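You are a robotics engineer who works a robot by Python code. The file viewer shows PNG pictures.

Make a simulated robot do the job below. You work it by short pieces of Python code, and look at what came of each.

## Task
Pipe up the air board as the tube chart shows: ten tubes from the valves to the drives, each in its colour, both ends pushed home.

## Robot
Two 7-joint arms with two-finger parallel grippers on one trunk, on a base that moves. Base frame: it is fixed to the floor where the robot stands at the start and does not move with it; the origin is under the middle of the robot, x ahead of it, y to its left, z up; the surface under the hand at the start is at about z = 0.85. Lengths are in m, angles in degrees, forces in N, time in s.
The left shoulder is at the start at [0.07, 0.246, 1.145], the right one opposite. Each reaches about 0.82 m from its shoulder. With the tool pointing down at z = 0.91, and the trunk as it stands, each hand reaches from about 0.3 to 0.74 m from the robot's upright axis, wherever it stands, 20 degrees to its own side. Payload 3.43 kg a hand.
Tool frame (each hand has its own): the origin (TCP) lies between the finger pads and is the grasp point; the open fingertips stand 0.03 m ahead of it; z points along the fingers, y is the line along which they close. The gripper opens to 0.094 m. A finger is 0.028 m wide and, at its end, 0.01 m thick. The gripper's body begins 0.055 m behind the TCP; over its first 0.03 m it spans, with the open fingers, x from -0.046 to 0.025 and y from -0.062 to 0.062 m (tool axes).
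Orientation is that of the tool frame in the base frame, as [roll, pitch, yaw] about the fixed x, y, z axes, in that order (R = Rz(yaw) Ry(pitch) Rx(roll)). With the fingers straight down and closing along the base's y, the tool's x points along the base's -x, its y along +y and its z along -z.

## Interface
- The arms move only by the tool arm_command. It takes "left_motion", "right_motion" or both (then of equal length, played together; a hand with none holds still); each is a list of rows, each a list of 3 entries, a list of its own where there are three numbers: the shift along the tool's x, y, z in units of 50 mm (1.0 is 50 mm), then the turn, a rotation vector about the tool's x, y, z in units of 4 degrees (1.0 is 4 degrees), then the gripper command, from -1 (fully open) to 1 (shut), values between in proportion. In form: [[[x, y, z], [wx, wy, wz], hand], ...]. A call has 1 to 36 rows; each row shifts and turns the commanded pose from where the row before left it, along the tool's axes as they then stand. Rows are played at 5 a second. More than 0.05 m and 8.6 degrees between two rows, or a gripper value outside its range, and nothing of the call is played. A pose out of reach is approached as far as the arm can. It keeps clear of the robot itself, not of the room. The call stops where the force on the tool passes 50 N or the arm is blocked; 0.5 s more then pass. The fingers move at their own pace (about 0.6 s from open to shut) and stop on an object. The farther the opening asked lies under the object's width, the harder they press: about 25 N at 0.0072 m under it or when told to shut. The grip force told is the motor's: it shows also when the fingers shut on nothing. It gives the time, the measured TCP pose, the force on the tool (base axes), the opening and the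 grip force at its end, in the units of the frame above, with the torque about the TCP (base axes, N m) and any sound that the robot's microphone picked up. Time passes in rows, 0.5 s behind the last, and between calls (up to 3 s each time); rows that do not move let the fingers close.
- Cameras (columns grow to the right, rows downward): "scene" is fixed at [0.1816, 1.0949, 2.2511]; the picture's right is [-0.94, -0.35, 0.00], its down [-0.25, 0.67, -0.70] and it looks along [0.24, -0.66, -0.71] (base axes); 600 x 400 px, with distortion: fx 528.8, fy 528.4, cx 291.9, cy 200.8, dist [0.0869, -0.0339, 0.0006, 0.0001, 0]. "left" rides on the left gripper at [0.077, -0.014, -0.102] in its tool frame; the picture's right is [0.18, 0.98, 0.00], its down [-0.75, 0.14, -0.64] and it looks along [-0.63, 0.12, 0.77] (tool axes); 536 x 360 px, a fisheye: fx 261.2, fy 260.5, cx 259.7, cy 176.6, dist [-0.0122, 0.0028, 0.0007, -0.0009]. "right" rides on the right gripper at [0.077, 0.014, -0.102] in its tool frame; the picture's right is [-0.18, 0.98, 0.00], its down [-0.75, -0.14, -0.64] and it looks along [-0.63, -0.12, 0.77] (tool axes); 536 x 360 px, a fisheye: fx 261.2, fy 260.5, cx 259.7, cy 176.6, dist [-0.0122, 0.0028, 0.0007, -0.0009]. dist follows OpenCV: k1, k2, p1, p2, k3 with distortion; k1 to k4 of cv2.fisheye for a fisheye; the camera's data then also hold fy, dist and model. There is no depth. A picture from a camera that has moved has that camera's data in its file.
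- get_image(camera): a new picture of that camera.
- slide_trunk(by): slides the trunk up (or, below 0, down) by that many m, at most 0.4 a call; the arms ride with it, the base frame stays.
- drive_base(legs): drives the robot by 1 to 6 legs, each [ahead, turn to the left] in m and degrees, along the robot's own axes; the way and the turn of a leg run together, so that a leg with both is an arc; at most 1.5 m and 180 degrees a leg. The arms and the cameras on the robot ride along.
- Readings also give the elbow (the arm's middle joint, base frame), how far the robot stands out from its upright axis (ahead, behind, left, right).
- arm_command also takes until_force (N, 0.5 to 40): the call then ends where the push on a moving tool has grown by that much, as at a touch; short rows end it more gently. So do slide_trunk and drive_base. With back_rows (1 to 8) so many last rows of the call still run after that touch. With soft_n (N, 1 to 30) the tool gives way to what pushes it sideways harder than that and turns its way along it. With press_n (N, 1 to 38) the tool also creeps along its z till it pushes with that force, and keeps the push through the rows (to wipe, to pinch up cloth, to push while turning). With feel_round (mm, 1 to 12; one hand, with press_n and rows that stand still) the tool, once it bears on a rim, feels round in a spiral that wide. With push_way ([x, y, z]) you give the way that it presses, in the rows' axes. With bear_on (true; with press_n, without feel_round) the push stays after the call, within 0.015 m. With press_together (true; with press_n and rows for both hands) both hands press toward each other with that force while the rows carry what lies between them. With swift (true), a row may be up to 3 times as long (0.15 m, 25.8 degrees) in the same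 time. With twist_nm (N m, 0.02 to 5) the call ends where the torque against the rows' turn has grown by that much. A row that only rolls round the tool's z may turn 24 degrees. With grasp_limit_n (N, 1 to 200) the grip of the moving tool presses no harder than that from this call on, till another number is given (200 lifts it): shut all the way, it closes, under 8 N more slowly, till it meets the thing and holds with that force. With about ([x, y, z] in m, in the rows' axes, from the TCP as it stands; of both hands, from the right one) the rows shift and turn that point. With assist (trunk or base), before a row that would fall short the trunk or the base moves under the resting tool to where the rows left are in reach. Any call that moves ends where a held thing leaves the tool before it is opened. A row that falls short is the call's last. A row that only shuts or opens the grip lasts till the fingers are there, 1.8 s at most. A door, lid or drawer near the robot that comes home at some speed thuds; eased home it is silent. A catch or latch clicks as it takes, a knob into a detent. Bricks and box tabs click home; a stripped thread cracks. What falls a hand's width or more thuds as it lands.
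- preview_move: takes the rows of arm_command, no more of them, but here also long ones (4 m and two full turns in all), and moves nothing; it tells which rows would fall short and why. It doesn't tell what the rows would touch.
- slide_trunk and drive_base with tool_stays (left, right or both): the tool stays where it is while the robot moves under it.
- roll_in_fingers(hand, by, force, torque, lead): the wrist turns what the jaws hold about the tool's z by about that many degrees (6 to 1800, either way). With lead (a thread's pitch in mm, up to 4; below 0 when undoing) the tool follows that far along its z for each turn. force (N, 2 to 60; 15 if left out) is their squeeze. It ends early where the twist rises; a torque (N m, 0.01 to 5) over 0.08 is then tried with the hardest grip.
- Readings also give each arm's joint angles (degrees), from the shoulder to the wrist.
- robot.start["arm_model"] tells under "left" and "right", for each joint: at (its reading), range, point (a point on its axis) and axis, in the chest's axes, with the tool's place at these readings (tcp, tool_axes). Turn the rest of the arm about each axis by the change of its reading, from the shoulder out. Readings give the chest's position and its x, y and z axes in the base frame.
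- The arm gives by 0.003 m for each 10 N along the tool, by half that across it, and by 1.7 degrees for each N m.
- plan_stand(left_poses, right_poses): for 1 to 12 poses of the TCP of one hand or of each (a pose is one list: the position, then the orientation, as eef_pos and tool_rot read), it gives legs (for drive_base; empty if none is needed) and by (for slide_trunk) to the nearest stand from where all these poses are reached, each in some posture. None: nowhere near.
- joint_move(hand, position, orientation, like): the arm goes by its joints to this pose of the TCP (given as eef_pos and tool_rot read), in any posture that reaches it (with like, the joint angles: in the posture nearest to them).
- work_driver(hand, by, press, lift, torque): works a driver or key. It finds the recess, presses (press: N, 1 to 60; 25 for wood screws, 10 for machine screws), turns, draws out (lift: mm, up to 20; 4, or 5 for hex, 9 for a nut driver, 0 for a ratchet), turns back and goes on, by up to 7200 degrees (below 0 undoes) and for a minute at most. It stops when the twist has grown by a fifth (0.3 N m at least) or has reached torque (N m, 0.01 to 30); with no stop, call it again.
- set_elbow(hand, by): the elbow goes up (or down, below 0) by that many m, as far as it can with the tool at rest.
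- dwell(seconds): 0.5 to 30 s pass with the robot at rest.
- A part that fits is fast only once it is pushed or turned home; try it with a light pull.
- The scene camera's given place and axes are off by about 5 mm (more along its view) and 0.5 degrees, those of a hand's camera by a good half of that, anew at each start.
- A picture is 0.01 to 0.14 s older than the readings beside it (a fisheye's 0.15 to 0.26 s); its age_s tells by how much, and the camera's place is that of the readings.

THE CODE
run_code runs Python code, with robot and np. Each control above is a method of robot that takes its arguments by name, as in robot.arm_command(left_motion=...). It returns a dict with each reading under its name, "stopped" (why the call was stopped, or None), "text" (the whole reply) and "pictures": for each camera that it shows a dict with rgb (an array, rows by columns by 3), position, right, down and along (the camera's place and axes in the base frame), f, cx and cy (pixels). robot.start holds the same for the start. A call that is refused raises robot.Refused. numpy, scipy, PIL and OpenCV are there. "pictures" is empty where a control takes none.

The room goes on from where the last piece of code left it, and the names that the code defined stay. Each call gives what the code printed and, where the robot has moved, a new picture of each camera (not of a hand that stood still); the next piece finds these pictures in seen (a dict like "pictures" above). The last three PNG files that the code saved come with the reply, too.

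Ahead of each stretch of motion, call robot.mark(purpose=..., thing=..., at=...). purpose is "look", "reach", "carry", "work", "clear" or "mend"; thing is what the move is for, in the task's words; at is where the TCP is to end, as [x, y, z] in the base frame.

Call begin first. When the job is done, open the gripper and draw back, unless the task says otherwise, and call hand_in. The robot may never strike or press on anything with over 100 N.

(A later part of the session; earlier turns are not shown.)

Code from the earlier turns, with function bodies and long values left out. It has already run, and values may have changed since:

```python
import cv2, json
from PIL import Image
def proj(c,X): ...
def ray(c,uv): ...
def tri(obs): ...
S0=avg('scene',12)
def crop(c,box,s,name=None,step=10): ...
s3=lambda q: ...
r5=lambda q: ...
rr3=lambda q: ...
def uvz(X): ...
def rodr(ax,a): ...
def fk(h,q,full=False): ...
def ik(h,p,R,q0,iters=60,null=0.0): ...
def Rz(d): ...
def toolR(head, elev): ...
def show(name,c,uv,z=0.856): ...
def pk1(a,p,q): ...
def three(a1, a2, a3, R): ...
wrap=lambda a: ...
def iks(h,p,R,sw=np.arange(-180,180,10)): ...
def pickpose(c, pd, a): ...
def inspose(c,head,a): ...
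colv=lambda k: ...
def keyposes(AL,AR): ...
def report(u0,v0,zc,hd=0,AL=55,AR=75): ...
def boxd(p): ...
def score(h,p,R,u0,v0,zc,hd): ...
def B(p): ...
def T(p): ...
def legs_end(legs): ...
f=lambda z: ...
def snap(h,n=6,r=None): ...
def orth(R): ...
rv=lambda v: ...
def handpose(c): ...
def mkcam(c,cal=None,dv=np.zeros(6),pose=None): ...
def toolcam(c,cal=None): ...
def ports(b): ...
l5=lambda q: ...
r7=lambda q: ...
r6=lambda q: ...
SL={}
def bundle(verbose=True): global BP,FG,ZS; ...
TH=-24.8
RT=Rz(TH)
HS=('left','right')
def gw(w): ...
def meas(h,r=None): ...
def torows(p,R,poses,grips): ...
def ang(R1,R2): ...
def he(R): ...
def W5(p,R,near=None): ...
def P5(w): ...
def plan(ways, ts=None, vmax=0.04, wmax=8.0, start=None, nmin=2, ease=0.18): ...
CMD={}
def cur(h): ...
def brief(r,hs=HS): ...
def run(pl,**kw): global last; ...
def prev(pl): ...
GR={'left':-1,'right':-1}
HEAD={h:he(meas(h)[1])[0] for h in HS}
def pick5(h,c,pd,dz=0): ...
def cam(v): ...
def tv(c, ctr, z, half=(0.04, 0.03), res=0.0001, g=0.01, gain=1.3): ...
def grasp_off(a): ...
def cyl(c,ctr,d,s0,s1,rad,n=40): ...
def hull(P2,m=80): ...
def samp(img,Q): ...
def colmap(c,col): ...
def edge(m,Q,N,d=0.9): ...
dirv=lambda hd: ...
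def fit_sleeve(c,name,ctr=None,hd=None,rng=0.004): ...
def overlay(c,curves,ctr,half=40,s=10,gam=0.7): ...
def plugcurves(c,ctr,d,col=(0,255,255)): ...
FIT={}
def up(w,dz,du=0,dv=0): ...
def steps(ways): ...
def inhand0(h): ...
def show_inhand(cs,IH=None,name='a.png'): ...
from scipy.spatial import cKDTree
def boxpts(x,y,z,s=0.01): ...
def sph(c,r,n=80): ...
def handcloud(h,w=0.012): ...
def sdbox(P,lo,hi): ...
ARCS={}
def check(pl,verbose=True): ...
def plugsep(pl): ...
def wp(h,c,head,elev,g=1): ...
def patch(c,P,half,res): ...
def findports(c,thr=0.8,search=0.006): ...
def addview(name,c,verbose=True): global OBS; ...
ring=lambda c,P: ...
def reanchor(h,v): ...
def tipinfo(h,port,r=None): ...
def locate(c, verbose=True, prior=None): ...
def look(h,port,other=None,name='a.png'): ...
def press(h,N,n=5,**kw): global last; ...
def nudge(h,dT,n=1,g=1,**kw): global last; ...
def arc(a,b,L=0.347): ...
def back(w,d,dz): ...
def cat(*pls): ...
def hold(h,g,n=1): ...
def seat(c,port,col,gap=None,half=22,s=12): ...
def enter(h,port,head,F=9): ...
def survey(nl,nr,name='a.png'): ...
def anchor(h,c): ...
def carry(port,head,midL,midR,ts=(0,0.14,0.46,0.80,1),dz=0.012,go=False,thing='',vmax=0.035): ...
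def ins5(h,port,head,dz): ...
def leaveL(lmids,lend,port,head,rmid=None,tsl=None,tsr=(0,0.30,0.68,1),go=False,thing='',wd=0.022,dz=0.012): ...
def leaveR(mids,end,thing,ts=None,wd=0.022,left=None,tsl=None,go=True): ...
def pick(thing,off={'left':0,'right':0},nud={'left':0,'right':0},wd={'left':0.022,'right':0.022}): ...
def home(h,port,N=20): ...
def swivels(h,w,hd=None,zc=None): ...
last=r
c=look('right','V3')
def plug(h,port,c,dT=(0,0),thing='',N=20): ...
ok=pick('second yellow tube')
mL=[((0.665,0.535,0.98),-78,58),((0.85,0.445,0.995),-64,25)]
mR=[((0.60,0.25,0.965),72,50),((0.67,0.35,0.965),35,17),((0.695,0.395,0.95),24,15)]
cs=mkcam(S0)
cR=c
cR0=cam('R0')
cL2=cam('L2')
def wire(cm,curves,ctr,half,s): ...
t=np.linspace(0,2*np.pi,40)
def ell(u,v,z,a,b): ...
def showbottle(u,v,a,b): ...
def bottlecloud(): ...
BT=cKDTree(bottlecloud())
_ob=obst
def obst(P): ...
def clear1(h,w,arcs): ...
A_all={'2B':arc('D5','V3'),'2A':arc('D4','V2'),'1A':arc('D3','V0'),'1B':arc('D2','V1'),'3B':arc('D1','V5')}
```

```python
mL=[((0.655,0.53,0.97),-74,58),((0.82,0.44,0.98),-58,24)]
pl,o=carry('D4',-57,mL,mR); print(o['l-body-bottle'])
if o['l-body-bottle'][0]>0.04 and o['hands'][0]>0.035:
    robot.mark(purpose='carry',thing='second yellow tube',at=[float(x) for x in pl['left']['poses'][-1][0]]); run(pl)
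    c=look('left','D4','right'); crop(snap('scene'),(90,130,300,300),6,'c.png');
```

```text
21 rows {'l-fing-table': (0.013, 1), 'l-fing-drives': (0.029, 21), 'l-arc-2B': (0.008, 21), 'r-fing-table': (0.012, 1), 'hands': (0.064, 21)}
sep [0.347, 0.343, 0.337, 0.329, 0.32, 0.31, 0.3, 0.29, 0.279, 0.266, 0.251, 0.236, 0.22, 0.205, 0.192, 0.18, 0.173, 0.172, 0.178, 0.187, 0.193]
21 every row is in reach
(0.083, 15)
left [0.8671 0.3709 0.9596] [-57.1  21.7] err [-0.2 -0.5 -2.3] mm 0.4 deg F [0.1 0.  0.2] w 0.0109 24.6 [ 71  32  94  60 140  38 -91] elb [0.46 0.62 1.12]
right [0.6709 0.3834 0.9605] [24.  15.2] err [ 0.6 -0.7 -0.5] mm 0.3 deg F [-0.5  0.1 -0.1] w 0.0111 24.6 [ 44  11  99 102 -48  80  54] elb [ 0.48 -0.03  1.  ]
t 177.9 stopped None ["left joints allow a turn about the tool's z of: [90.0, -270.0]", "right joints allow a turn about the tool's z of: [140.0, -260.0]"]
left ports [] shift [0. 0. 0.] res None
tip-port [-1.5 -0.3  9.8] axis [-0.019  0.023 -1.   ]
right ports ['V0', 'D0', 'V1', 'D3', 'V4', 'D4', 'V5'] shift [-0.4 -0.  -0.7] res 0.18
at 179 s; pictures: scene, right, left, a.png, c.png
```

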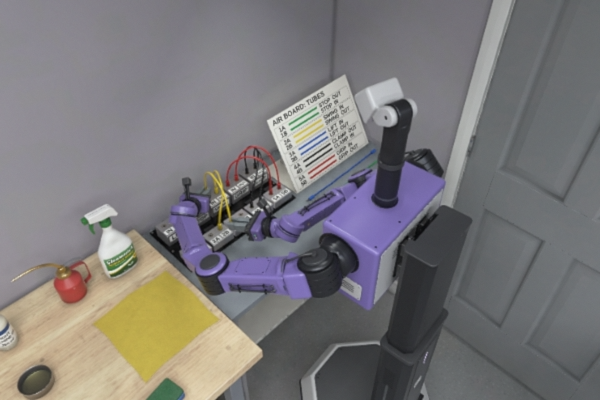

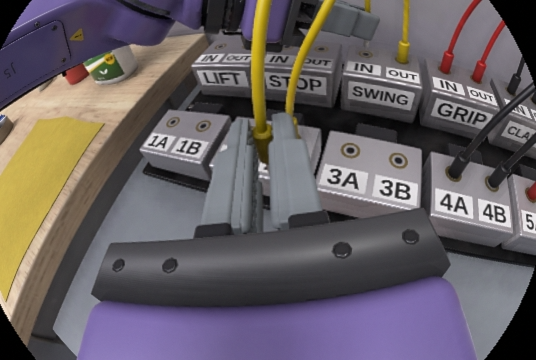

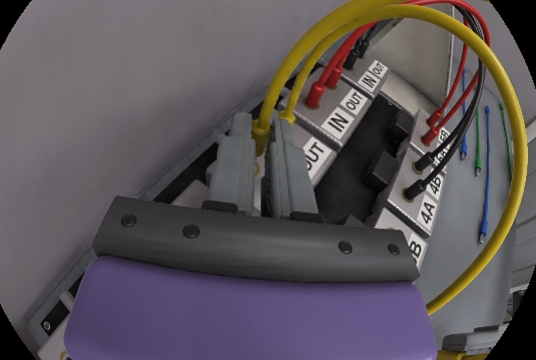

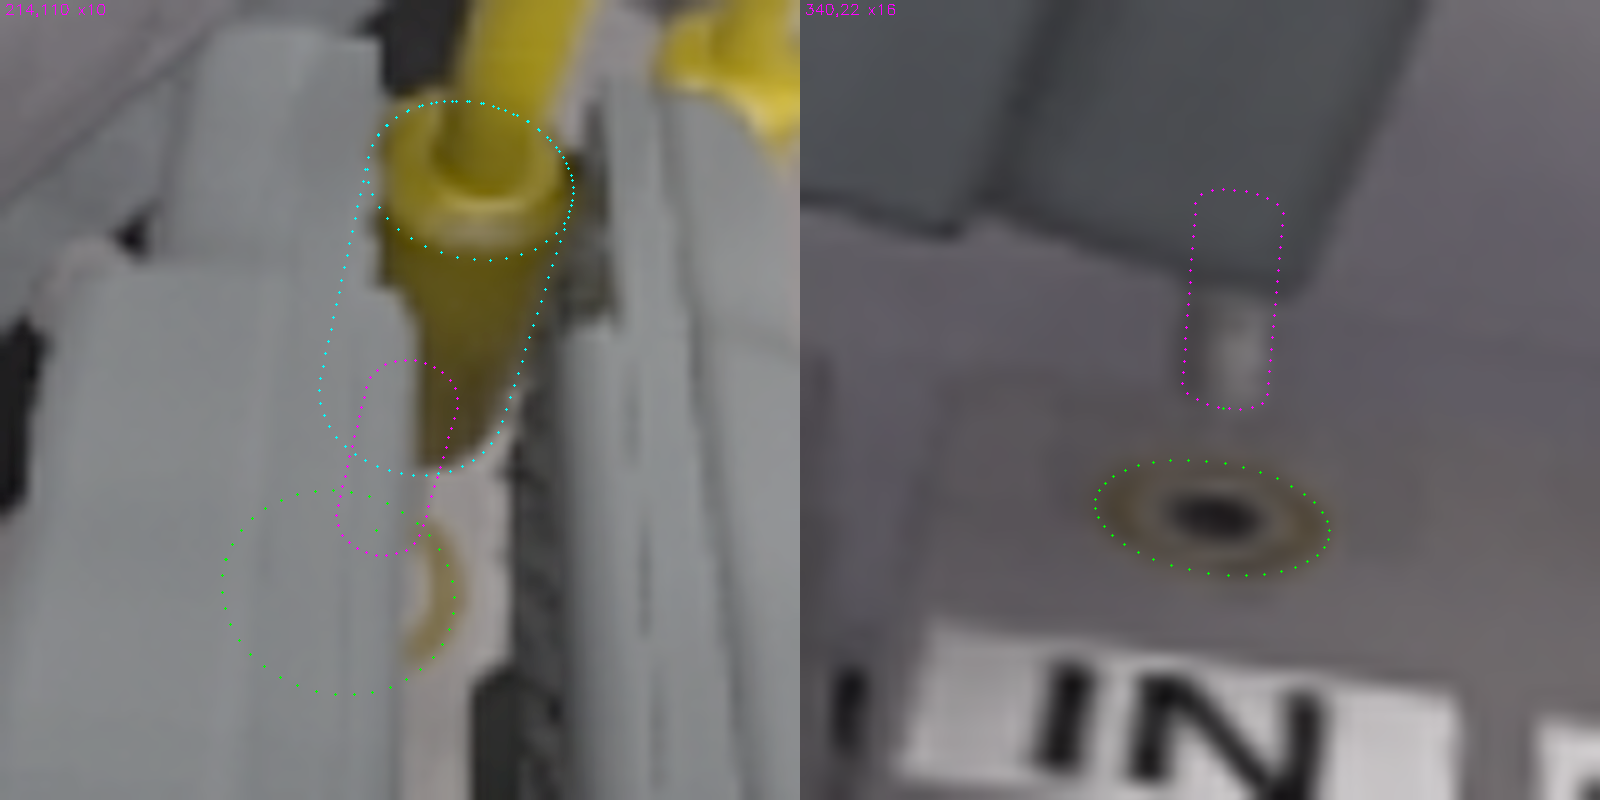

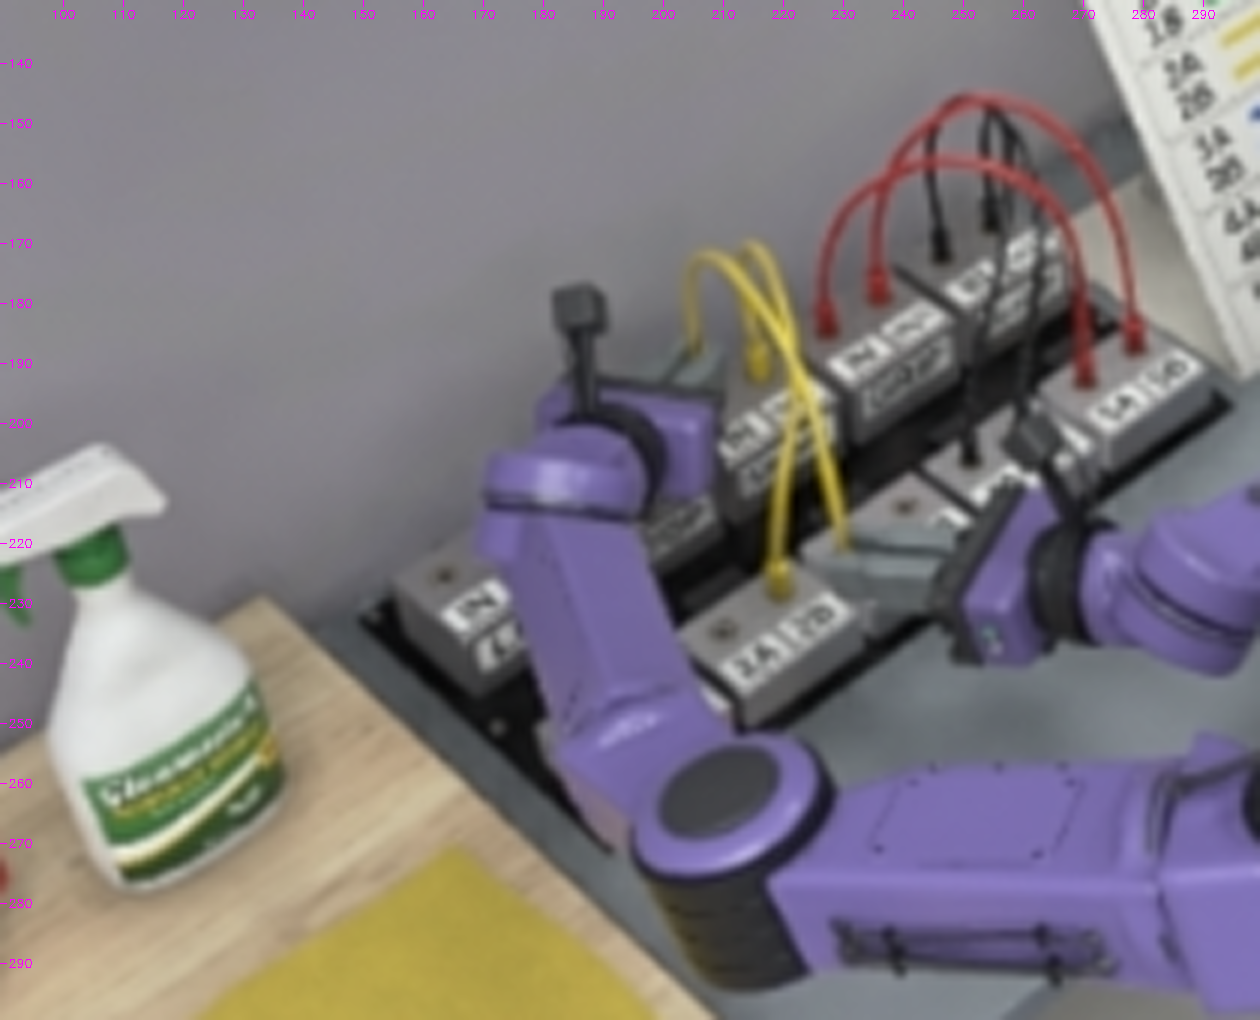

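```python
ok=plug('left','D4',c,(0.6,-0.1),'yellow tube into SWING IN'); print(ok)
if ok:
    waitL=[0.60,0.575,1.03,-70,60]
    pl,o=leaveL([[0.74,0.51,1.0,-58,30]],waitL,'V2',24,tsr=(0,0.45,0.75,1),tsl=[0,0.18,0.58,1],rmid=[((0.725,0.432,0.94),24,15)])
    print(o['l-body-bottle'])
```

```text
left [0.8686 0.3714 0.9434] [-57.3  21.1] err [ 1.3 -0.   2.5] mm 0.4 deg F [-0.  -0.7  3.8] w 0.0109 24.1 [ 68  30  96  56 141  40 -95] elb [0.46 0.61 1.1 ]
t 181.1 stopped None ["left joints allow a turn about the tool's z of: [80.0, -270.0]"]
entered [ 0.6 -0.3 -5.8]
left [0.8674 0.3709 0.9331] [-57.3  20.4]  F [ 0.4  0.7 11.1] w 0.0109 25.2 [ 66  29  97  54 142  40 -98] elb [0.46 0.61 1.1 ]
t 182.8 stopped None ["left joints allow a turn about the tool's z of: [80.0, -280.0]", 'heard: snap']
snap True depth -16.6
left [0.8677 0.3708 0.9333] [-57.2  21. ]  F [-1.8 -2.  -1.8] w 0.0109 24.6 [ 67  29  97  55 141  40 -97] elb [0.46 0.61 1.1 ]
t 184.0 stopped None ["left joints allow a turn about the tool's z of: [80.0, -280.0]"]
pull -1.8 depth -16.3
True
13 rows {'l-body-drives': (0.004, 1), 'l-fing-drives': (0.002, 1), 'l-arc-2B': (0.012, 1), 'r-fing-valves': (0.029, 13), 'r-arc-2B': (0.014, 13), 'hands': (0.058, 4)}
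13 every row is in reach
(0.084, 4)
at 184 s; pictures: scene, left
```

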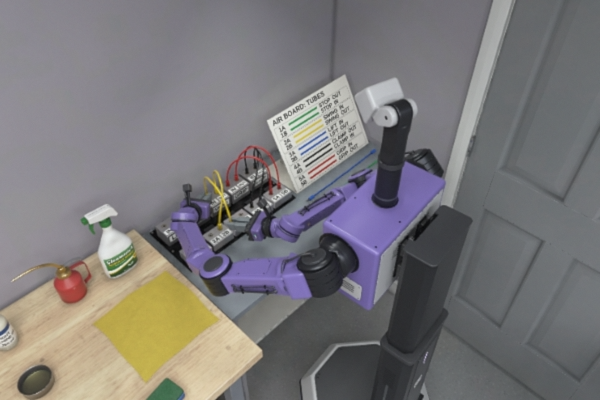

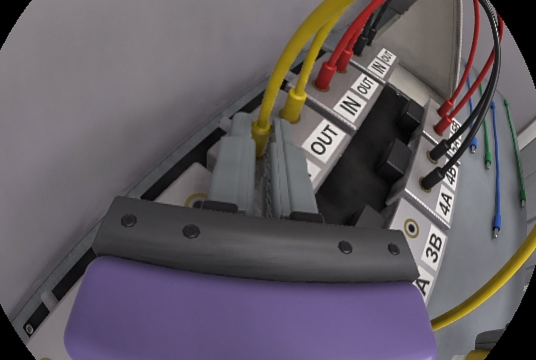

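```python
pl,o=leaveL([[0.74,0.51,1.0,-58,30]],waitL,'V2',24,tsr=(0,0.45,0.75,1),tsl=[0,0.18,0.58,1],rmid=[((0.725,0.432,0.94),24,15)],go=True,thing='yellow tube to 2A')
c=look('right','V2')
ims=[seat(c,p_,col,0.0005,20,10)[1] for p_,col in (('D4','yel'),('D5','yel'),('V3','yel'))]; Image.fromarray(np.hstack(ims)).save('c.png')
```

```text
13 rows {'l-body-drives': (0.004, 1), 'l-fing-drives': (0.002, 1), 'l-arc-2B': (0.012, 1), 'r-fing-valves': (0.029, 13), 'r-arc-2B': (0.014, 13), 'hands': (0.058, 4)}
13 every row is in reach
left [0.6009 0.5753 1.0282] [-69.9  59.9] err [ 0.9  0.3 -1.8] mm 0.1 deg F [0.1 0.8 0.3] w 0.0224 0.0 [ 95  87  84 114  90  82 -76] elb [0.25 0.76 1.2 ]
right [0.7286 0.4311 0.9378] [24.  15.2] err [ 1.7 -1.5 -1.7] mm 0.3 deg F [-1.  -0.8 -1. ] w 0.0111 24.7 [ 48   0 100  80 -44  68  62] elb [0.48 0.03 1.01]
t 187.4 stopped None ["left joints allow a turn about the tool's z of: [90.0, -240.0]", "right joints allow a turn about the tool's z of: [90.0, -230.0]"]
right ports ['V0', 'D0', 'V1', 'D2', 'D3', 'V5'] shift [-0.9 -0.2  0.1] res 0.11
tip-port [-0.2 -1.1 10.9] axis [-0.004  0.003 -1.   ]
at 187 s; pictures: scene, right, left, a.png, c.png
```

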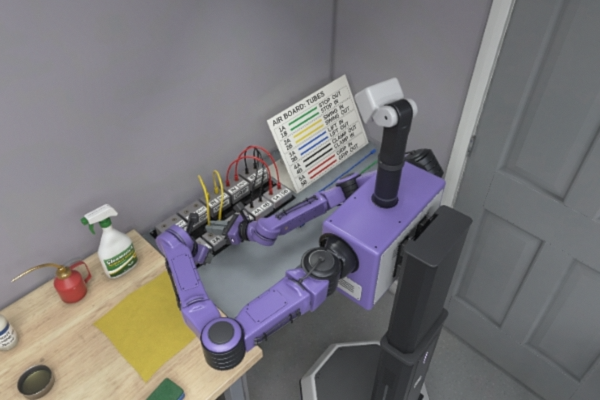

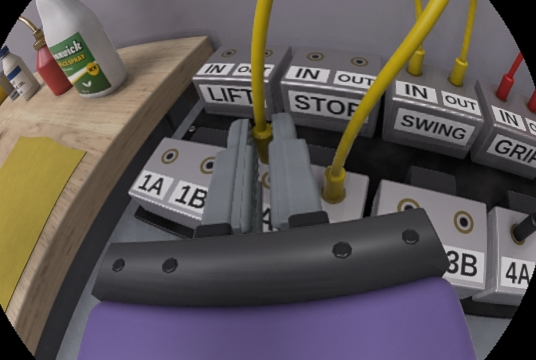

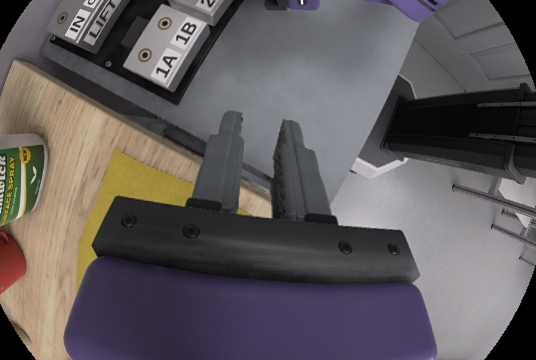

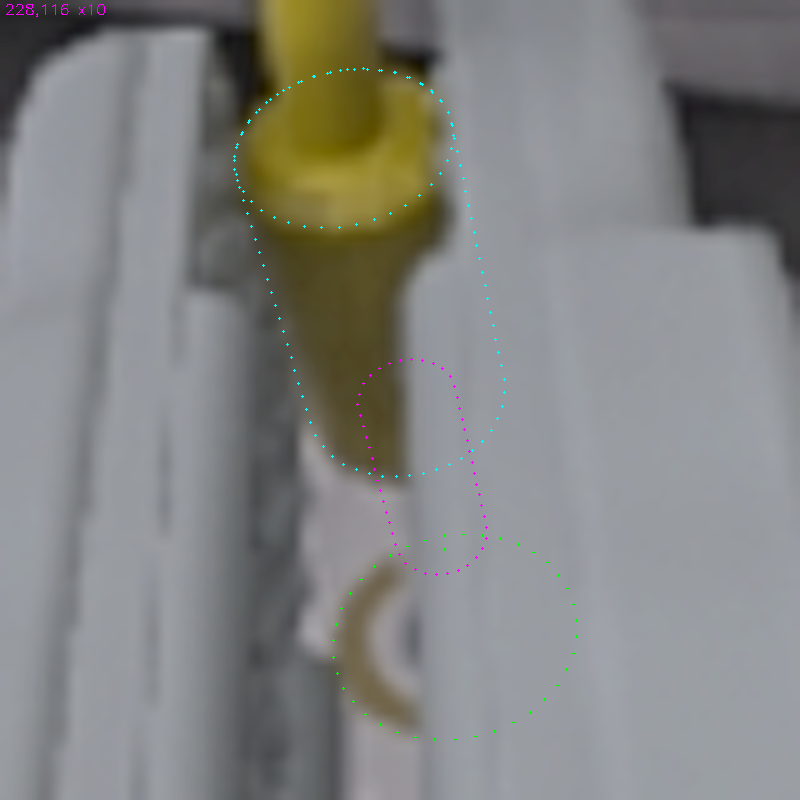

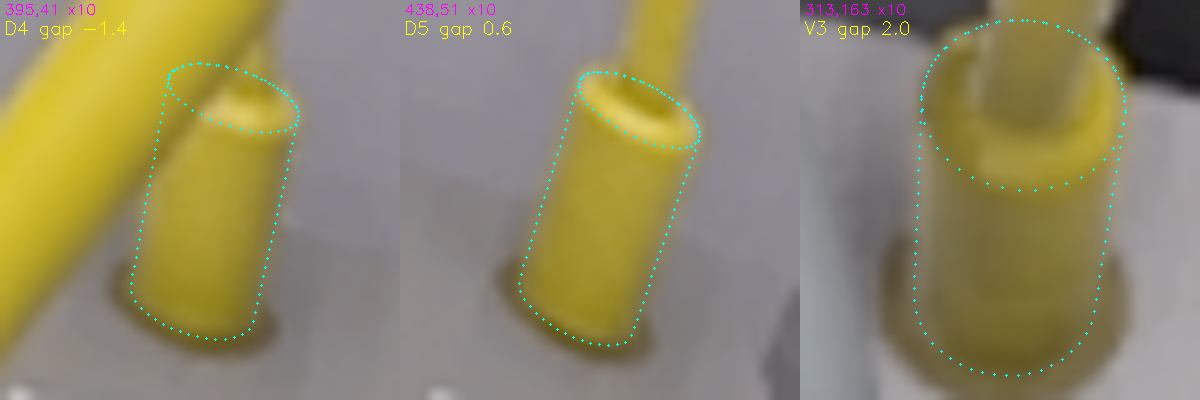

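```python
ok=plug('right','V2',c,(-0.3,-0.1),'yellow tube into 2A'); print(ok)
ARCS['2A']=arc('D4','V2')
def onplane(cm,uv,ax,val):
    d=T(ray(cm,uv)[0]); o=T(cm['position']); return (o+d*(val-o[ax])/d[ax]).round(3)
print('corner',onplane(cs,s3((997,100)),0,0.942),onplane(cs,s3((995,200)),0,0.942))
print('table right edge',onplane(cs,s3((1252,510)),2,0.849),onplane(cs,s3((1170,462)),2,0.849),'back',onplane(cs,s3((780,482)),2,0.849),onplane(cs,s3((425,700)),2,0.849))
cR2=cam('R2'); print('table end',onplane(cR2,s3((850,668)),2,0.849),'door foot',[onplane(cR2,s3(q),2,0.0) for q in ((205,248),(360,185))])
for n in ('grn1','grn2','blu1','blu2'):
  for hd in (-32,):
    for h,s,pd in (('left','L',90),('right','R',-90)):
        print(n,h,hd); 
        ch=np.array(last['chest position']); Rc=Rz(TH+hd); p,R=P5(pick5(h,T(SL[n+s]),pd))
        print('   ',[(int(s_),int(mg),T(ch+Rc@E).round(2).tolist()) for s_,q,mg,E,W_ in iks(h,Rc.T@(p-ch),Rc.T@R,np.arange(-20,61,20)) if q[5]>0])
```

```text
right [0.7278 0.4326 0.9211] [23.8 15.2] err [ 0.9 -0.   2.6] mm 0.2 deg F [ 0.9 -2.4  2.8] w 0.0111 25.2 [ 46  -1 100  77 -46  66  64] elb [0.48 0.04 1.  ]
t 189.1 stopped None ["right joints allow a turn about the tool's z of: [90.0, -230.0]"]
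entered [ 0.7  0.5 -6.4]
right [0.7285 0.4316 0.9129] [23.8 14.2]  F [ 2.7 -3.8 13.7] w 0.0111 25.1 [ 45  -1  99  75 -48  65  66] elb [0.48 0.04 1.  ]
t 190.6 stopped None ["right joints allow a turn about the tool's z of: [90.0, -290.0]", 'heard: snap']
snap True depth -15.7
right [0.7275 0.4325 0.9128] [23.9 15.3]  F [ 0.8 -2.3 -1. ] w 0.0111 24.4 [ 46  -1  99  76 -46  66  65] elb [0.48 0.03 1.  ]
t 191.6 stopped None ["right joints allow a turn about the tool's z of: [90.0, -290.0]"]
pull -1.0 depth -15.4
False
corner [ 0.942 -0.364  1.25 ] [ 0.942 -0.37   1.104]
table right edge [ 0.466 -0.359  0.849] [ 0.602 -0.363  0.849] back [0.951 0.034 0.849] [0.961 0.588 0.849]
table end [ 0.541 -0.381  0.849] door foot [array([-0.512, -0.379,  0.   ]), array([-0.142, -0.395,  0.   ])]
grn1 left -32
    [(-20, 22, [0.62, 0.31, 1.08]), (0, 40, [0.64, 0.3, 1.14]), (20, 36, [0.64, 0.28, 1.2]), (40, 28, [0.62, 0.25, 1.25]), (60, 18, [0.58, 0.21, 1.29])]
grn1 right -32
    [(-20, 36, [0.28, -0.24, 1.09]), (0, 48, [0.28, -0.25, 1.14]), (20, 46, [0.3, -0.25, 1.18]), (40, 40, [0.31, -0.23, 1.22]), (60, 31, [0.33, -0.2, 1.25])]
grn2 left -32
    [(-20, 24, [0.61, 0.28, 1.07]), (0, 33, [0.62, 0.26, 1.14]), (20, 28, [0.62, 0.24, 1.21]), (40, 20, [0.59, 0.21, 1.27]), (60, 9, [0.54, 0.19, 1.31])]
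grn2 right -32
    [(-20, 27, [0.16, -0.28, 1.07]), (0, 51, [0.17, -0.3, 1.14]), (20, 51, [0.19, -0.3, 1.21]), (40, 51, [0.23, -0.28, 1.27]), (60, 45, [0.27, -0.24, 1.31])]
blu1 left -32
    [(-20, 24, [0.62, 0.3, 1.08]), (0, 40, [0.64, 0.3, 1.14]), (20, 36, [0.64, 0.28, 1.19]), (40, 29, [0.62, 0.25, 1.24]), (60, 19, [0.59, 0.22, 1.28])]
blu1 right -32
    [(-20, 32, [0.33, -0.19, 1.12]), (0, 32, [0.34, -0.19, 1.14]), (20, 32, [0.34, -0.19, 1.16]), (40, 28, [0.35, -0.18, 1.18]), (60, 23, [0.36, -0.17, 1.19])]
blu2 left -32
    [(-20, 18, [0.63, 0.42, 1.06]), (0, 31, [0.66, 0.41, 1.14]), (20, 31, [0.66, 0.38, 1.22]), (40, 31, [0.64, 0.33, 1.29]), (60, 30, [0.6, 0.28, 1.34])]
blu2 right -32
    [(-20, 40, [0.26, -0.24, 1.08]), (0, 52, [0.27, -0.26, 1.14]), (20, 48, [0.29, -0.25, 1.2]), (40, 39, [0.31, -0.22, 1.26]), (60, 28, [0.33, -0.18, 1.3])]
at 192 s; pictures: scene, right
```

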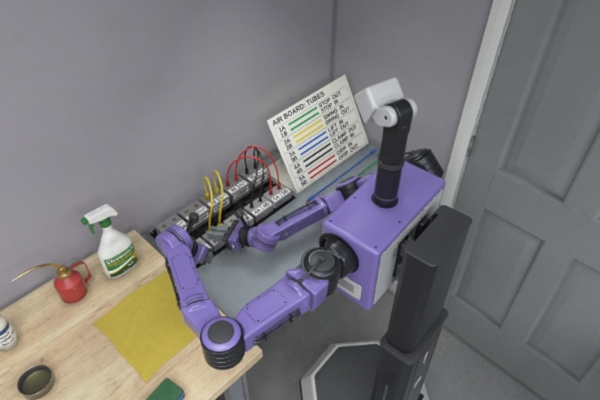

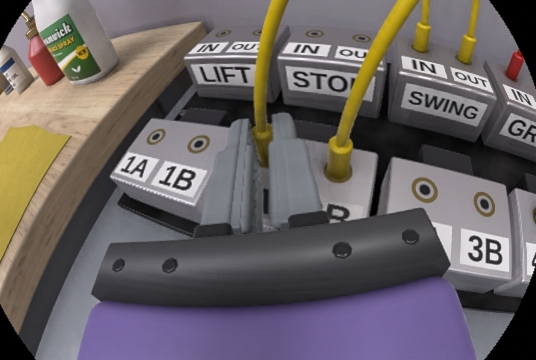

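```python
r=nudge('right',(0,0,0.003),2); f2=r['right_force'][2]; CMD['right']=P5(ins5('right','V2',24,-0.0154-f2*0.0006))
def axis(): return T(last['chest position'])[:2]
def bh(): return last['robot x, y, heading'][2]-TH
def rf(h,c,head,elev,g=1,hd=None):
    # sleeve place given in the robot's own frame -> waypoint in the table frame
    hd=bh() if hd is None else hd; q=Rz(hd)@np.array([c[0],c[1],0]); return wp(h,(axis()[0]+q[0],axis()[1]+q[1],c[2]),head+hd,elev,g)
def sweep(poses,by):
    ch=np.array(last['chest position']); ch[2]=0; pl_={}
    for h in HS:
        ps=[(Rz(a)@(poses[h][0]-ch)+ch,Rz(a)@poses[h][1]) for a in np.linspace(0,by,12)]; pl_[h]=dict(poses=ps,rows=[[0,0,GR[h]]]*12)
    o=check(pl_,False); print('sweep',{k:v for k,v in o.items() if v[0]<0.04 and 'near' not in k and 'far' not in k}); return o
def turn(by):
    global last
    r=robot.drive_base(legs=[[0,float(by)]]); last=r; CMD.clear()
    for h in HS: HEAD[h]+=by
    brief(r); print('base heading',round(bh(),1),axis().round(3),r['stands out'])
    for h in HS: CMD[h]=handpose(snap(h,1))
    return r
print(bh(),axis())
TL=rf('left',(0.455,0.085,0.945),-75,104,gw(0.022)); TR=rf('right',(0.46,-0.255,0.95),102,100,gw(0.022)); print(np.round(TL,3),np.round(TR,3))
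w0=list(W5(*cur('left'),HEAD['left']))+[GR['left']]
pl,o=leaveR([[0.645,0.30,0.965,50,42],[0.64,0.08,0.985,90,85]],TR[:5],'green tube',left=[w0,TL],tsl=[0,0.3,1],go=False)
sweep({h:pl[h]['poses'][-1] for h in HS},-37);
for hd in (5,10,14):
    print('V0 at base heading',hd); swivels('right',ins5('right','V0',32,-0.02),hd)
```

```text
right [0.7286 0.4317 0.9137] [23.8 16.2] err [ 1.7 -0.9  1.1] mm 0.9 deg F [-0.6 -2.3 -9.3] w 0.0111 24.9 [ 46  -1  99  76 -45  66  64] elb [0.48 0.04 1.  ]
t 192.1 stopped None ["right joints allow a turn about the tool's z of: [90.0, -230.0]"]
5.199999999999999 [0.18073396 0.22275198]
[  0.63    0.339   0.974 -69.8   104.      0.532] [  0.659   0.019   0.978 107.2   100.      0.532]
20 rows {'r-body-valves': (0.021, 1), 'r-fing-valves': (0.007, 1), 'r-arc-2B': (0.007, 1), 'r-arc-2A': (0.009, 1), 'hands': (0.084, 20)}
20 every row is in reach
sweep {}
V0 at base heading 5
  sw -60 mg 2 [ 39 -20 115  52 -52  43  63] elb [0.43 0.12 1.  ] chest 0.12
  sw -45 mg 4 [ 46 -18 104  52 -46  47  70] elb [0.46 0.12 1.02] chest 0.13
  sw -30 mg 5 [ 53 -17  92  52 -39  51  76] elb [0.48 0.12 1.04] chest 0.14
  sw -15 mg 5 [ 60 -17  81  52 -32  54  84] elb [0.49 0.12 1.06] chest 0.15
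  sw 0 mg 3 [ 67 -19  70  52 -24  55  91] elb [0.5  0.13 1.09] chest 0.16
  sw 15 mg 0 [ 74 -22  59  52 -16  56  99] elb [0.5  0.14 1.11] chest 0.16
V0 at base heading 10
  sw -75 mg 5 [ 30 -18 127  60 -57  42  53] elb [0.42 0.13 0.97] chest 0.12
  sw -60 mg 9 [ 37 -14 117  60 -52  48  60] elb [0.45 0.12 0.99] chest 0.13
  sw -45 mg 12 [ 45 -11 106  60 -46  52  67] elb [0.48 0.11 1.01] chest 0.14
  sw -30 mg 13 [ 53  -9  94  60 -40  56  74] elb [0.5  0.11 1.03] chest 0.15
  sw -15 mg 13 [ 61 -10  83  60 -33  59  82] elb [0.52 0.11 1.06] chest 0.16
  sw 0 mg 11 [ 69 -11  72  60 -26  61  90] elb [0.53 0.12 1.09] chest 0.18
  sw 15 mg 8 [ 76 -15  61  60 -18  62  98] elb [0.53 0.13 1.12] chest 0.18
  sw 30 mg 3 [ 83 -19  50  60 -10  62 107] elb [0.53 0.15 1.15] chest 0.18
V0 at base heading 14
  sw -75 mg 9 [ 28 -13 129  66 -57  45  51] elb [0.43 0.12 0.96] chest 0.13
  sw -60 mg 14 [ 35  -9 119  66 -53  51  58] elb [0.46 0.11 0.98] chest 0.14
  sw -45 mg 17 [ 43  -5 107  66 -47  56  65] elb [0.49 0.1  1.  ] chest 0.15
  sw -30 mg 19 [ 52  -4  96  66 -41  60  72] elb [0.52 0.1  1.02] chest 0.16
  sw -15 mg 19 [ 61  -4  84  66 -35  64  80] elb [0.54 0.11 1.06] chest 0.17
  sw 0 mg 17 [ 69  -5  72  66 -27  66  88] elb [0.55 0.12 1.09] chest 0.19
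  sw 15 mg 14 [ 77  -9  61  66 -20  67  97] elb [0.56 0.13 1.12] chest 0.19
  sw 30 mg 9 [ 85 -14  50  66 -12  66 106] elb [0.55 0.15 1.15] chest 0.19
  sw 45 mg 3 [ 91 -20  40  66  -3  65 116] elb [0.54 0.18 1.18] chest 0.19
at 192 s; pictures: scene
```

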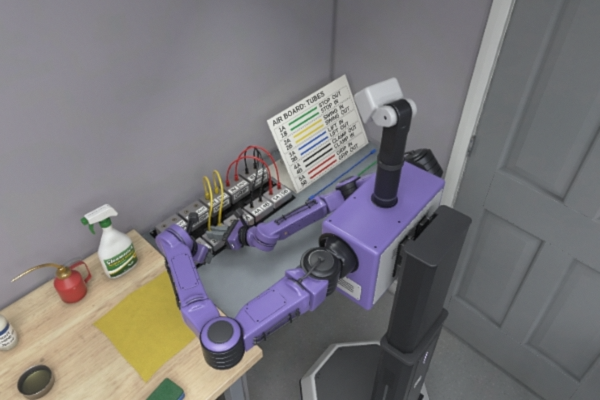

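```python
pl,o=leaveR([[0.645,0.30,0.965,50,42],[0.64,0.08,0.985,90,85]],TR[:5],'green tube',left=[w0,TL],tsl=[0,0.3,1],go=True)
def elbow_after(by):
    e=T(last['right_elbow']); e2=Rz(by)@np.r_[e[:2]-axis(),0]; return np.r_[e2[:2]+axis(),e[2]].round(3)
print(elbow_after(-20),elbow_after(-37),last['stands out'])
```

```text
20 rows {'r-body-valves': (0.021, 1), 'r-fing-valves': (0.007, 1), 'r-arc-2B': (0.007, 1), 'r-arc-2A': (0.009, 1), 'hands': (0.084, 20)}
20 every row is in reach
left [0.63   0.3386 0.9744] [-69.8 104. ] err [ 0.3 -0.5  0.8] mm 0.1 deg F [-0.5 -0.3  0.2] w 0.0224 0.1 [100  23  73  98  62 109 -37] elb [0.49 0.58 1.24]
right [0.6592 0.0194 0.9806] [107.   99.8] err [-0.2  0.7  2.7] mm 0.5 deg F [-0.1 -0.4  0.6] w 0.0224 0.0 [ 94  58  80 115  47 111 -80] elb [ 0.47 -0.23  1.2 ]
t 197.7 stopped None ["left joints allow a turn about the tool's z of: [140.0, -250.0]", "right joints allow a turn about the tool's z of: [300.0, -100.0]"]
[ 0.3   -0.301  1.204] [ 0.142 -0.314  1.204] [0.529, 0.272, 0.401, 0.545]
at 198 s; pictures: scene, right, left
```

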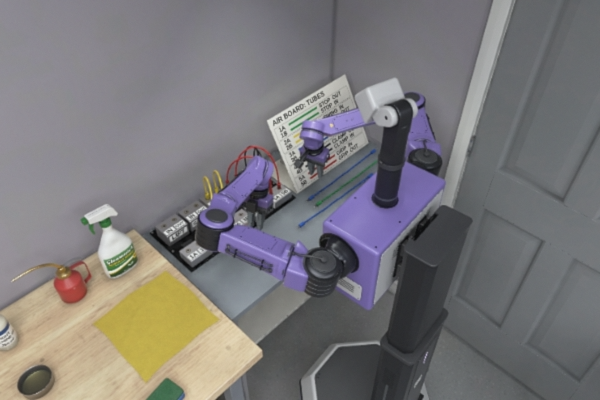

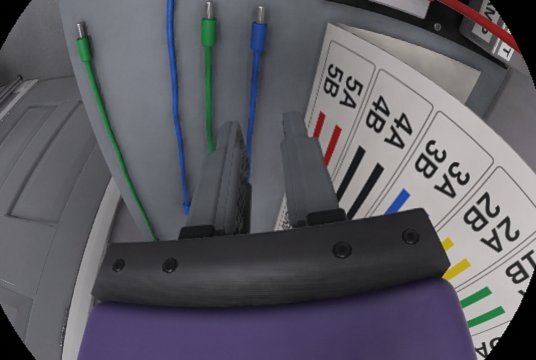

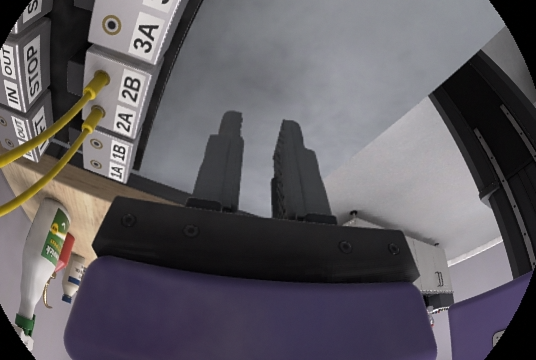

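```python
robot.mark(purpose='reach',thing='green tube',at=[float(x) for x in B(pick5('right',T(SL['grn1R']),-90,0.04)[:3])])
r=robot.set_elbow(hand='right',by=0.17); last=r; brief(r,['right']); print(elbow_after(-20),elbow_after(-37),last['stands out'])
if min(elbow_after(a)[1] for a in (-10,-20,-30,-37))>-0.262:
    turn(-37)
    preL=pick5('left',T(SL['grn1L']),90,0.04); preR=pick5('right',T(SL['grn1R']),-90,0.04)
    pl=plan({'left':[preL+[gw(0.022)]],'right':[preR+[gw(0.022)]]},vmax=0.035,wmax=6); check(pl); prev(pl)
```

```text
right [0.661  0.0191 0.9781] [106.9  99.9] err [1.6 0.4 0.2] mm 0.4 deg F [-0.2 -0.6 -0.5] w 0.0224 0.0 [139  32  26 115  94  66 -67] elb [ 0.47 -0.15  1.37]
t 199.5 stopped None []
[ 0.326 -0.224  1.37 ] [ 0.189 -0.248  1.37 ] [0.529, 0.272, 0.401, 0.468]
left [0.6076 0.0402 0.974 ] [-107.3  103.8]  F [ 0.4 -0.2 -0.2] w 0.0224 0.0 [100  23  73  98  62 109 -37] elb [0.65 0.32 1.24]
right [ 0.4376 -0.2317  0.9799] [69.5 99.9]  F [ 0.2  0.6 -1.3] w 0.0224 0.1 [139  33  26 115  94  66 -67] elb [ 0.19 -0.25  1.37]
t 202.2 stopped None []
base heading -32.1 [0.178 0.223] [0.529, 0.272, 0.401, 0.468]
8 rows {'hands': (0.066, 4)}
8 every row is in reach
at 202 s; pictures: scene, right, left
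```

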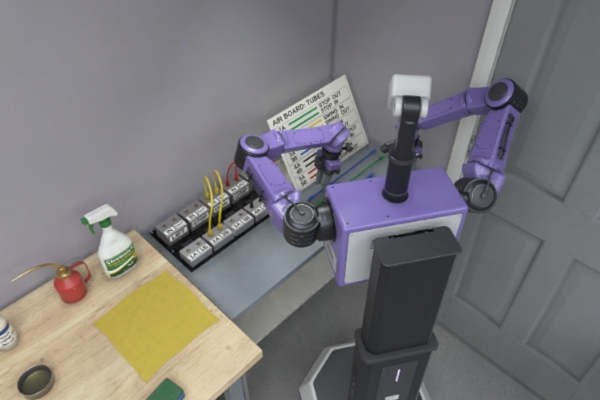

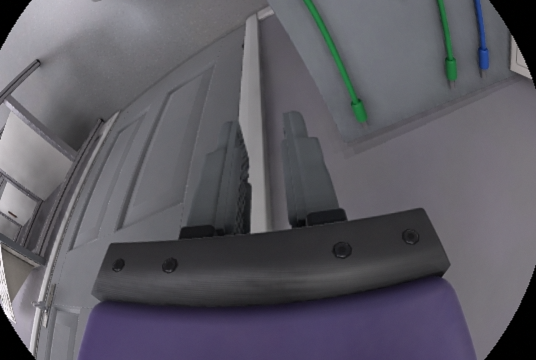

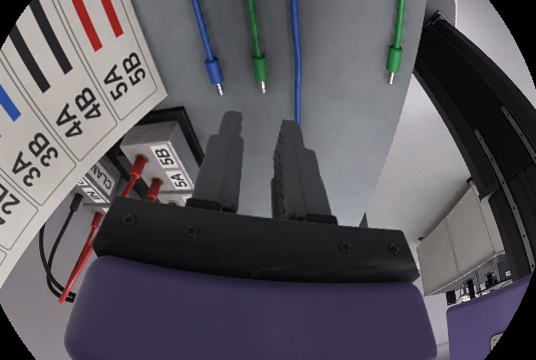

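```python
run(pl); survey('grn1L','grn1R')
```

```text
left [0.6151 0.0358 0.9221] [-90.  110.2] err [ 1.3 -0.2 -0.9] mm 0.3 deg F [ 0.1 -0.3 -0.9] w 0.0224 0.0 [ 93  17  70  86  62 111 -27] elb [0.64 0.29 1.21]
right [ 0.6112 -0.3079  0.9219] [ 89.8 104.9] err [ 0.4  1.9 -0.7] mm 0.3 deg F [ 0.8  0.2 -0.5] w 0.0224 0.0 [ 107   13   36   62   97   70 -104] elb [ 0.32 -0.22  1.26]
t 204.2 stopped None ["left joints allow a turn about the tool's z of: [150.0, -240.0]", "right joints allow a turn about the tool's z of: [280.0, -60.0]"]
grn1L [0.614  0.05   0.8556] 90.4 score 4.4 moved [0.3 0.8 0. ] pose-cmd [ 0.5 -0.5 -1.2]
grn1R [ 0.6133 -0.3201  0.8556] -91.0 score 5.0 moved [2.5 0.7 0. ] pose-cmd [ 1.3  2.1 -0.7]
at 204 s; pictures: scene, right, left, a.png
```

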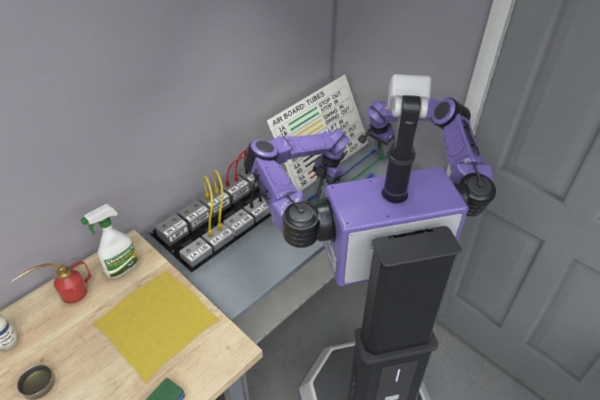

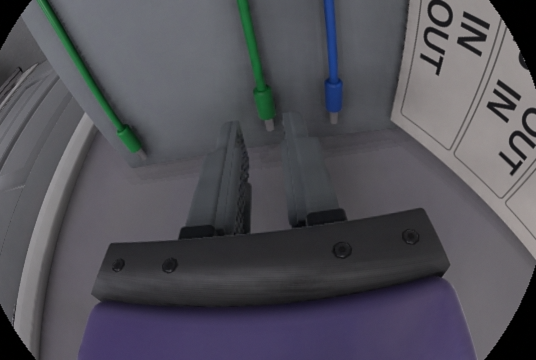

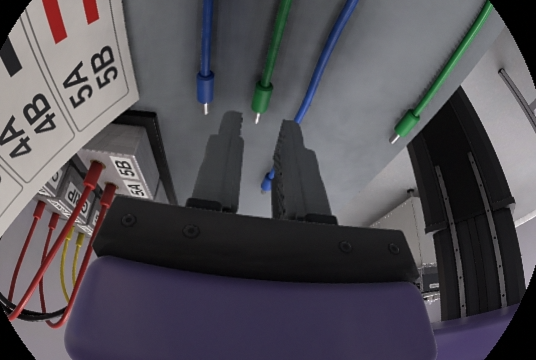

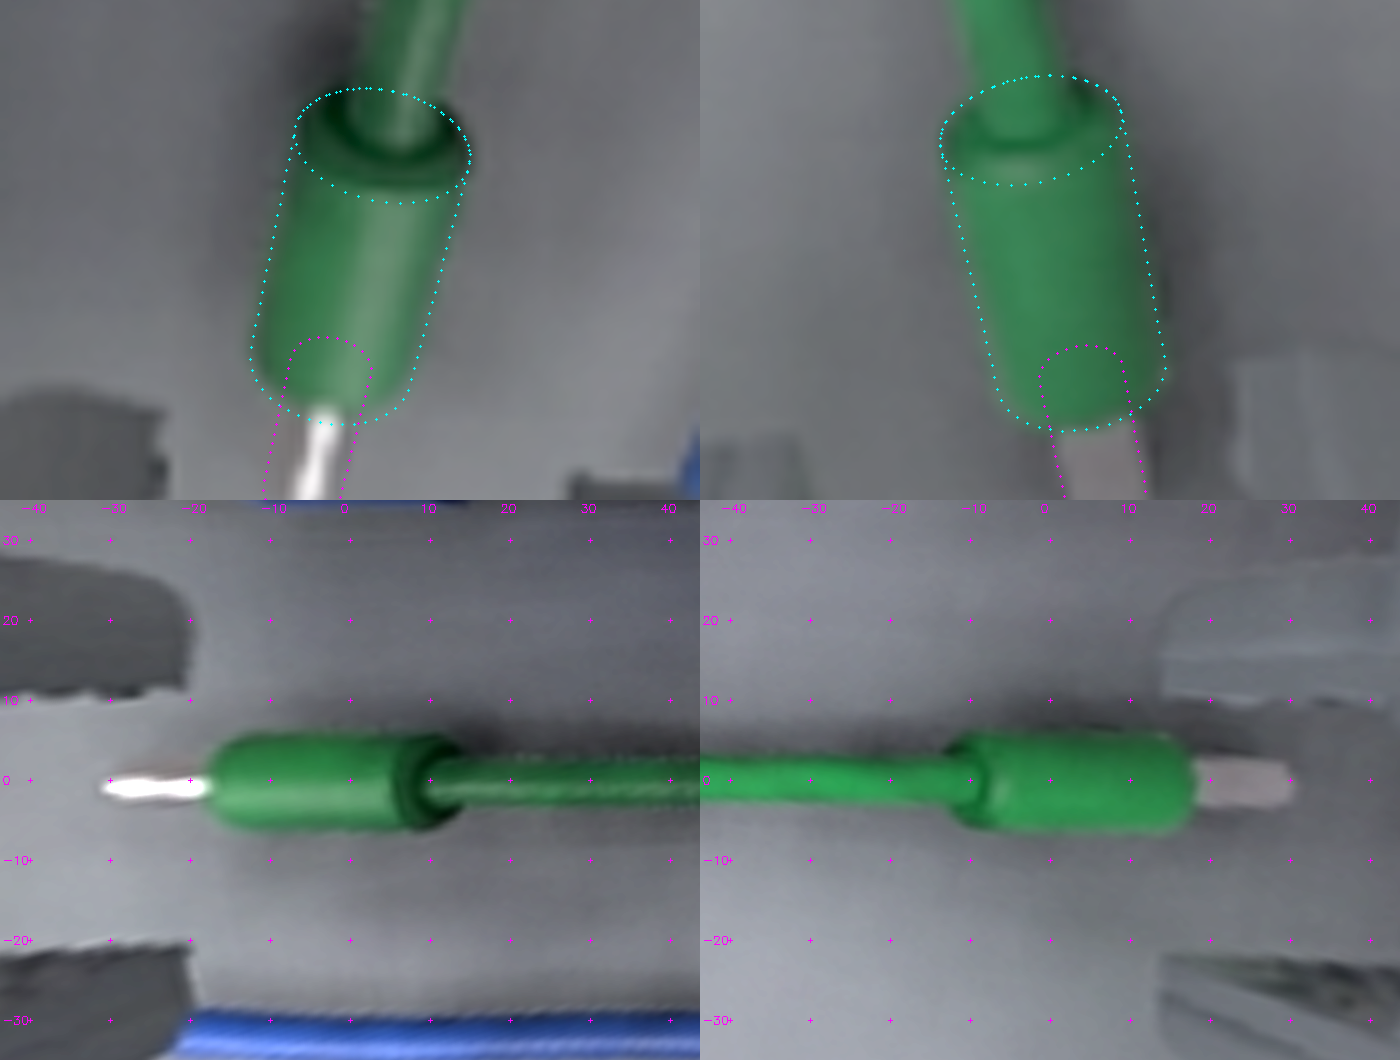

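```python
FIT['left'][0][1]-=0.0006
ok=pick('green tube',wd={'left':0.0224,'right':0.0224}); print(ok)
show_inhand([snap('left',4),snap('right',4)])
def lift(by,go=False,thing=''):
    cl=cur('left'); cr=cur('right'); l0=T(cl[0]+cl[1]@inhand0('left')[0]); r0=T(cr[0]+cr[1]@inhand0('right')[0])
    ways={'left':[wp('left',l0+[0,-0.002,0.04],HEAD['left']-2,104),rf('left',(0.445,0.085,0.95),-88,94)],
          'right':[wp('right',r0+[-0.008,0.004,0.04],HEAD['right']-2,99),rf('right',(0.445,-0.258,0.95),92,89)]}
    pl=plan(ways,ts=[0,0.3,1],vmax=0.035,wmax=7); o=check(pl); plugsep(pl); prev(pl); o2=sweep({h:pl[h]['poses'][-1] for h in HS},by)
    if go:
        robot.mark(purpose='carry',thing=thing,at=[float(x) for x in pl['left']['poses'][-1][0]]); run(pl); print([elbow_after(a) for a in (0,10,20,by)],last['stands out'])
lift(44)
```

```text
left [0.614  0.0344 0.8833] [-89.6 109.7] err [-0.1 -1.6  0.8] mm 0.4 deg F [-0.9 -0.5  0.1] w 0.0224 0.1 [ 89  16  69  83  61 107 -24] elb [0.64 0.28 1.18]
right [ 0.612  -0.3102  0.883 ] [ 89.3 104.8] err [-1.5 -1.4  0.4] mm 0.4 deg F [-0.5 -0.3 -0.2] w 0.0224 0.1 [ 101   12   37   58   97   67 -103] elb [ 0.32 -0.22  1.23]
t 205.8 stopped None ["left joints allow a turn about the tool's z of: [150.0, -240.0]", "right joints allow a turn about the tool's z of: [280.0, -70.0]"]
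left [0.614  0.0344 0.8833] [-89.5 109.8] err [-0.1 -1.6  0.8] mm 0.2 deg F [-0.3 -0.3  0.9] w 0.0111 25.0 [ 89  16  69  83  61 107 -24] elb [0.64 0.28 1.18]
right [ 0.6124 -0.31    0.8842] [ 89.3 104.8] err [-1.  -1.2  1.6] mm 0.4 deg F [-0.3  0.1 -0.1] w 0.0109 25.6 [ 102   12   36   58   97   67 -103] elb [ 0.32 -0.22  1.23]
t 206.5 stopped None ["left joints allow a turn about the tool's z of: [150.0, -240.0]", "right joints allow a turn about the tool's z of: [280.0, -70.0]"]
True
10 rows {'l-fing-table': (0.012, 1), 'r-body-rwall': (0.028, 2), 'r-fing-table': (0.013, 1), 'hands': (0.082, 1)}
sep [0.345, 0.342, 0.336, 0.328, 0.322, 0.318, 0.317, 0.318, 0.32, 0.322]
10 every row is in reach
sweep {}
at 207 s; pictures: scene, right, left, a.png
```

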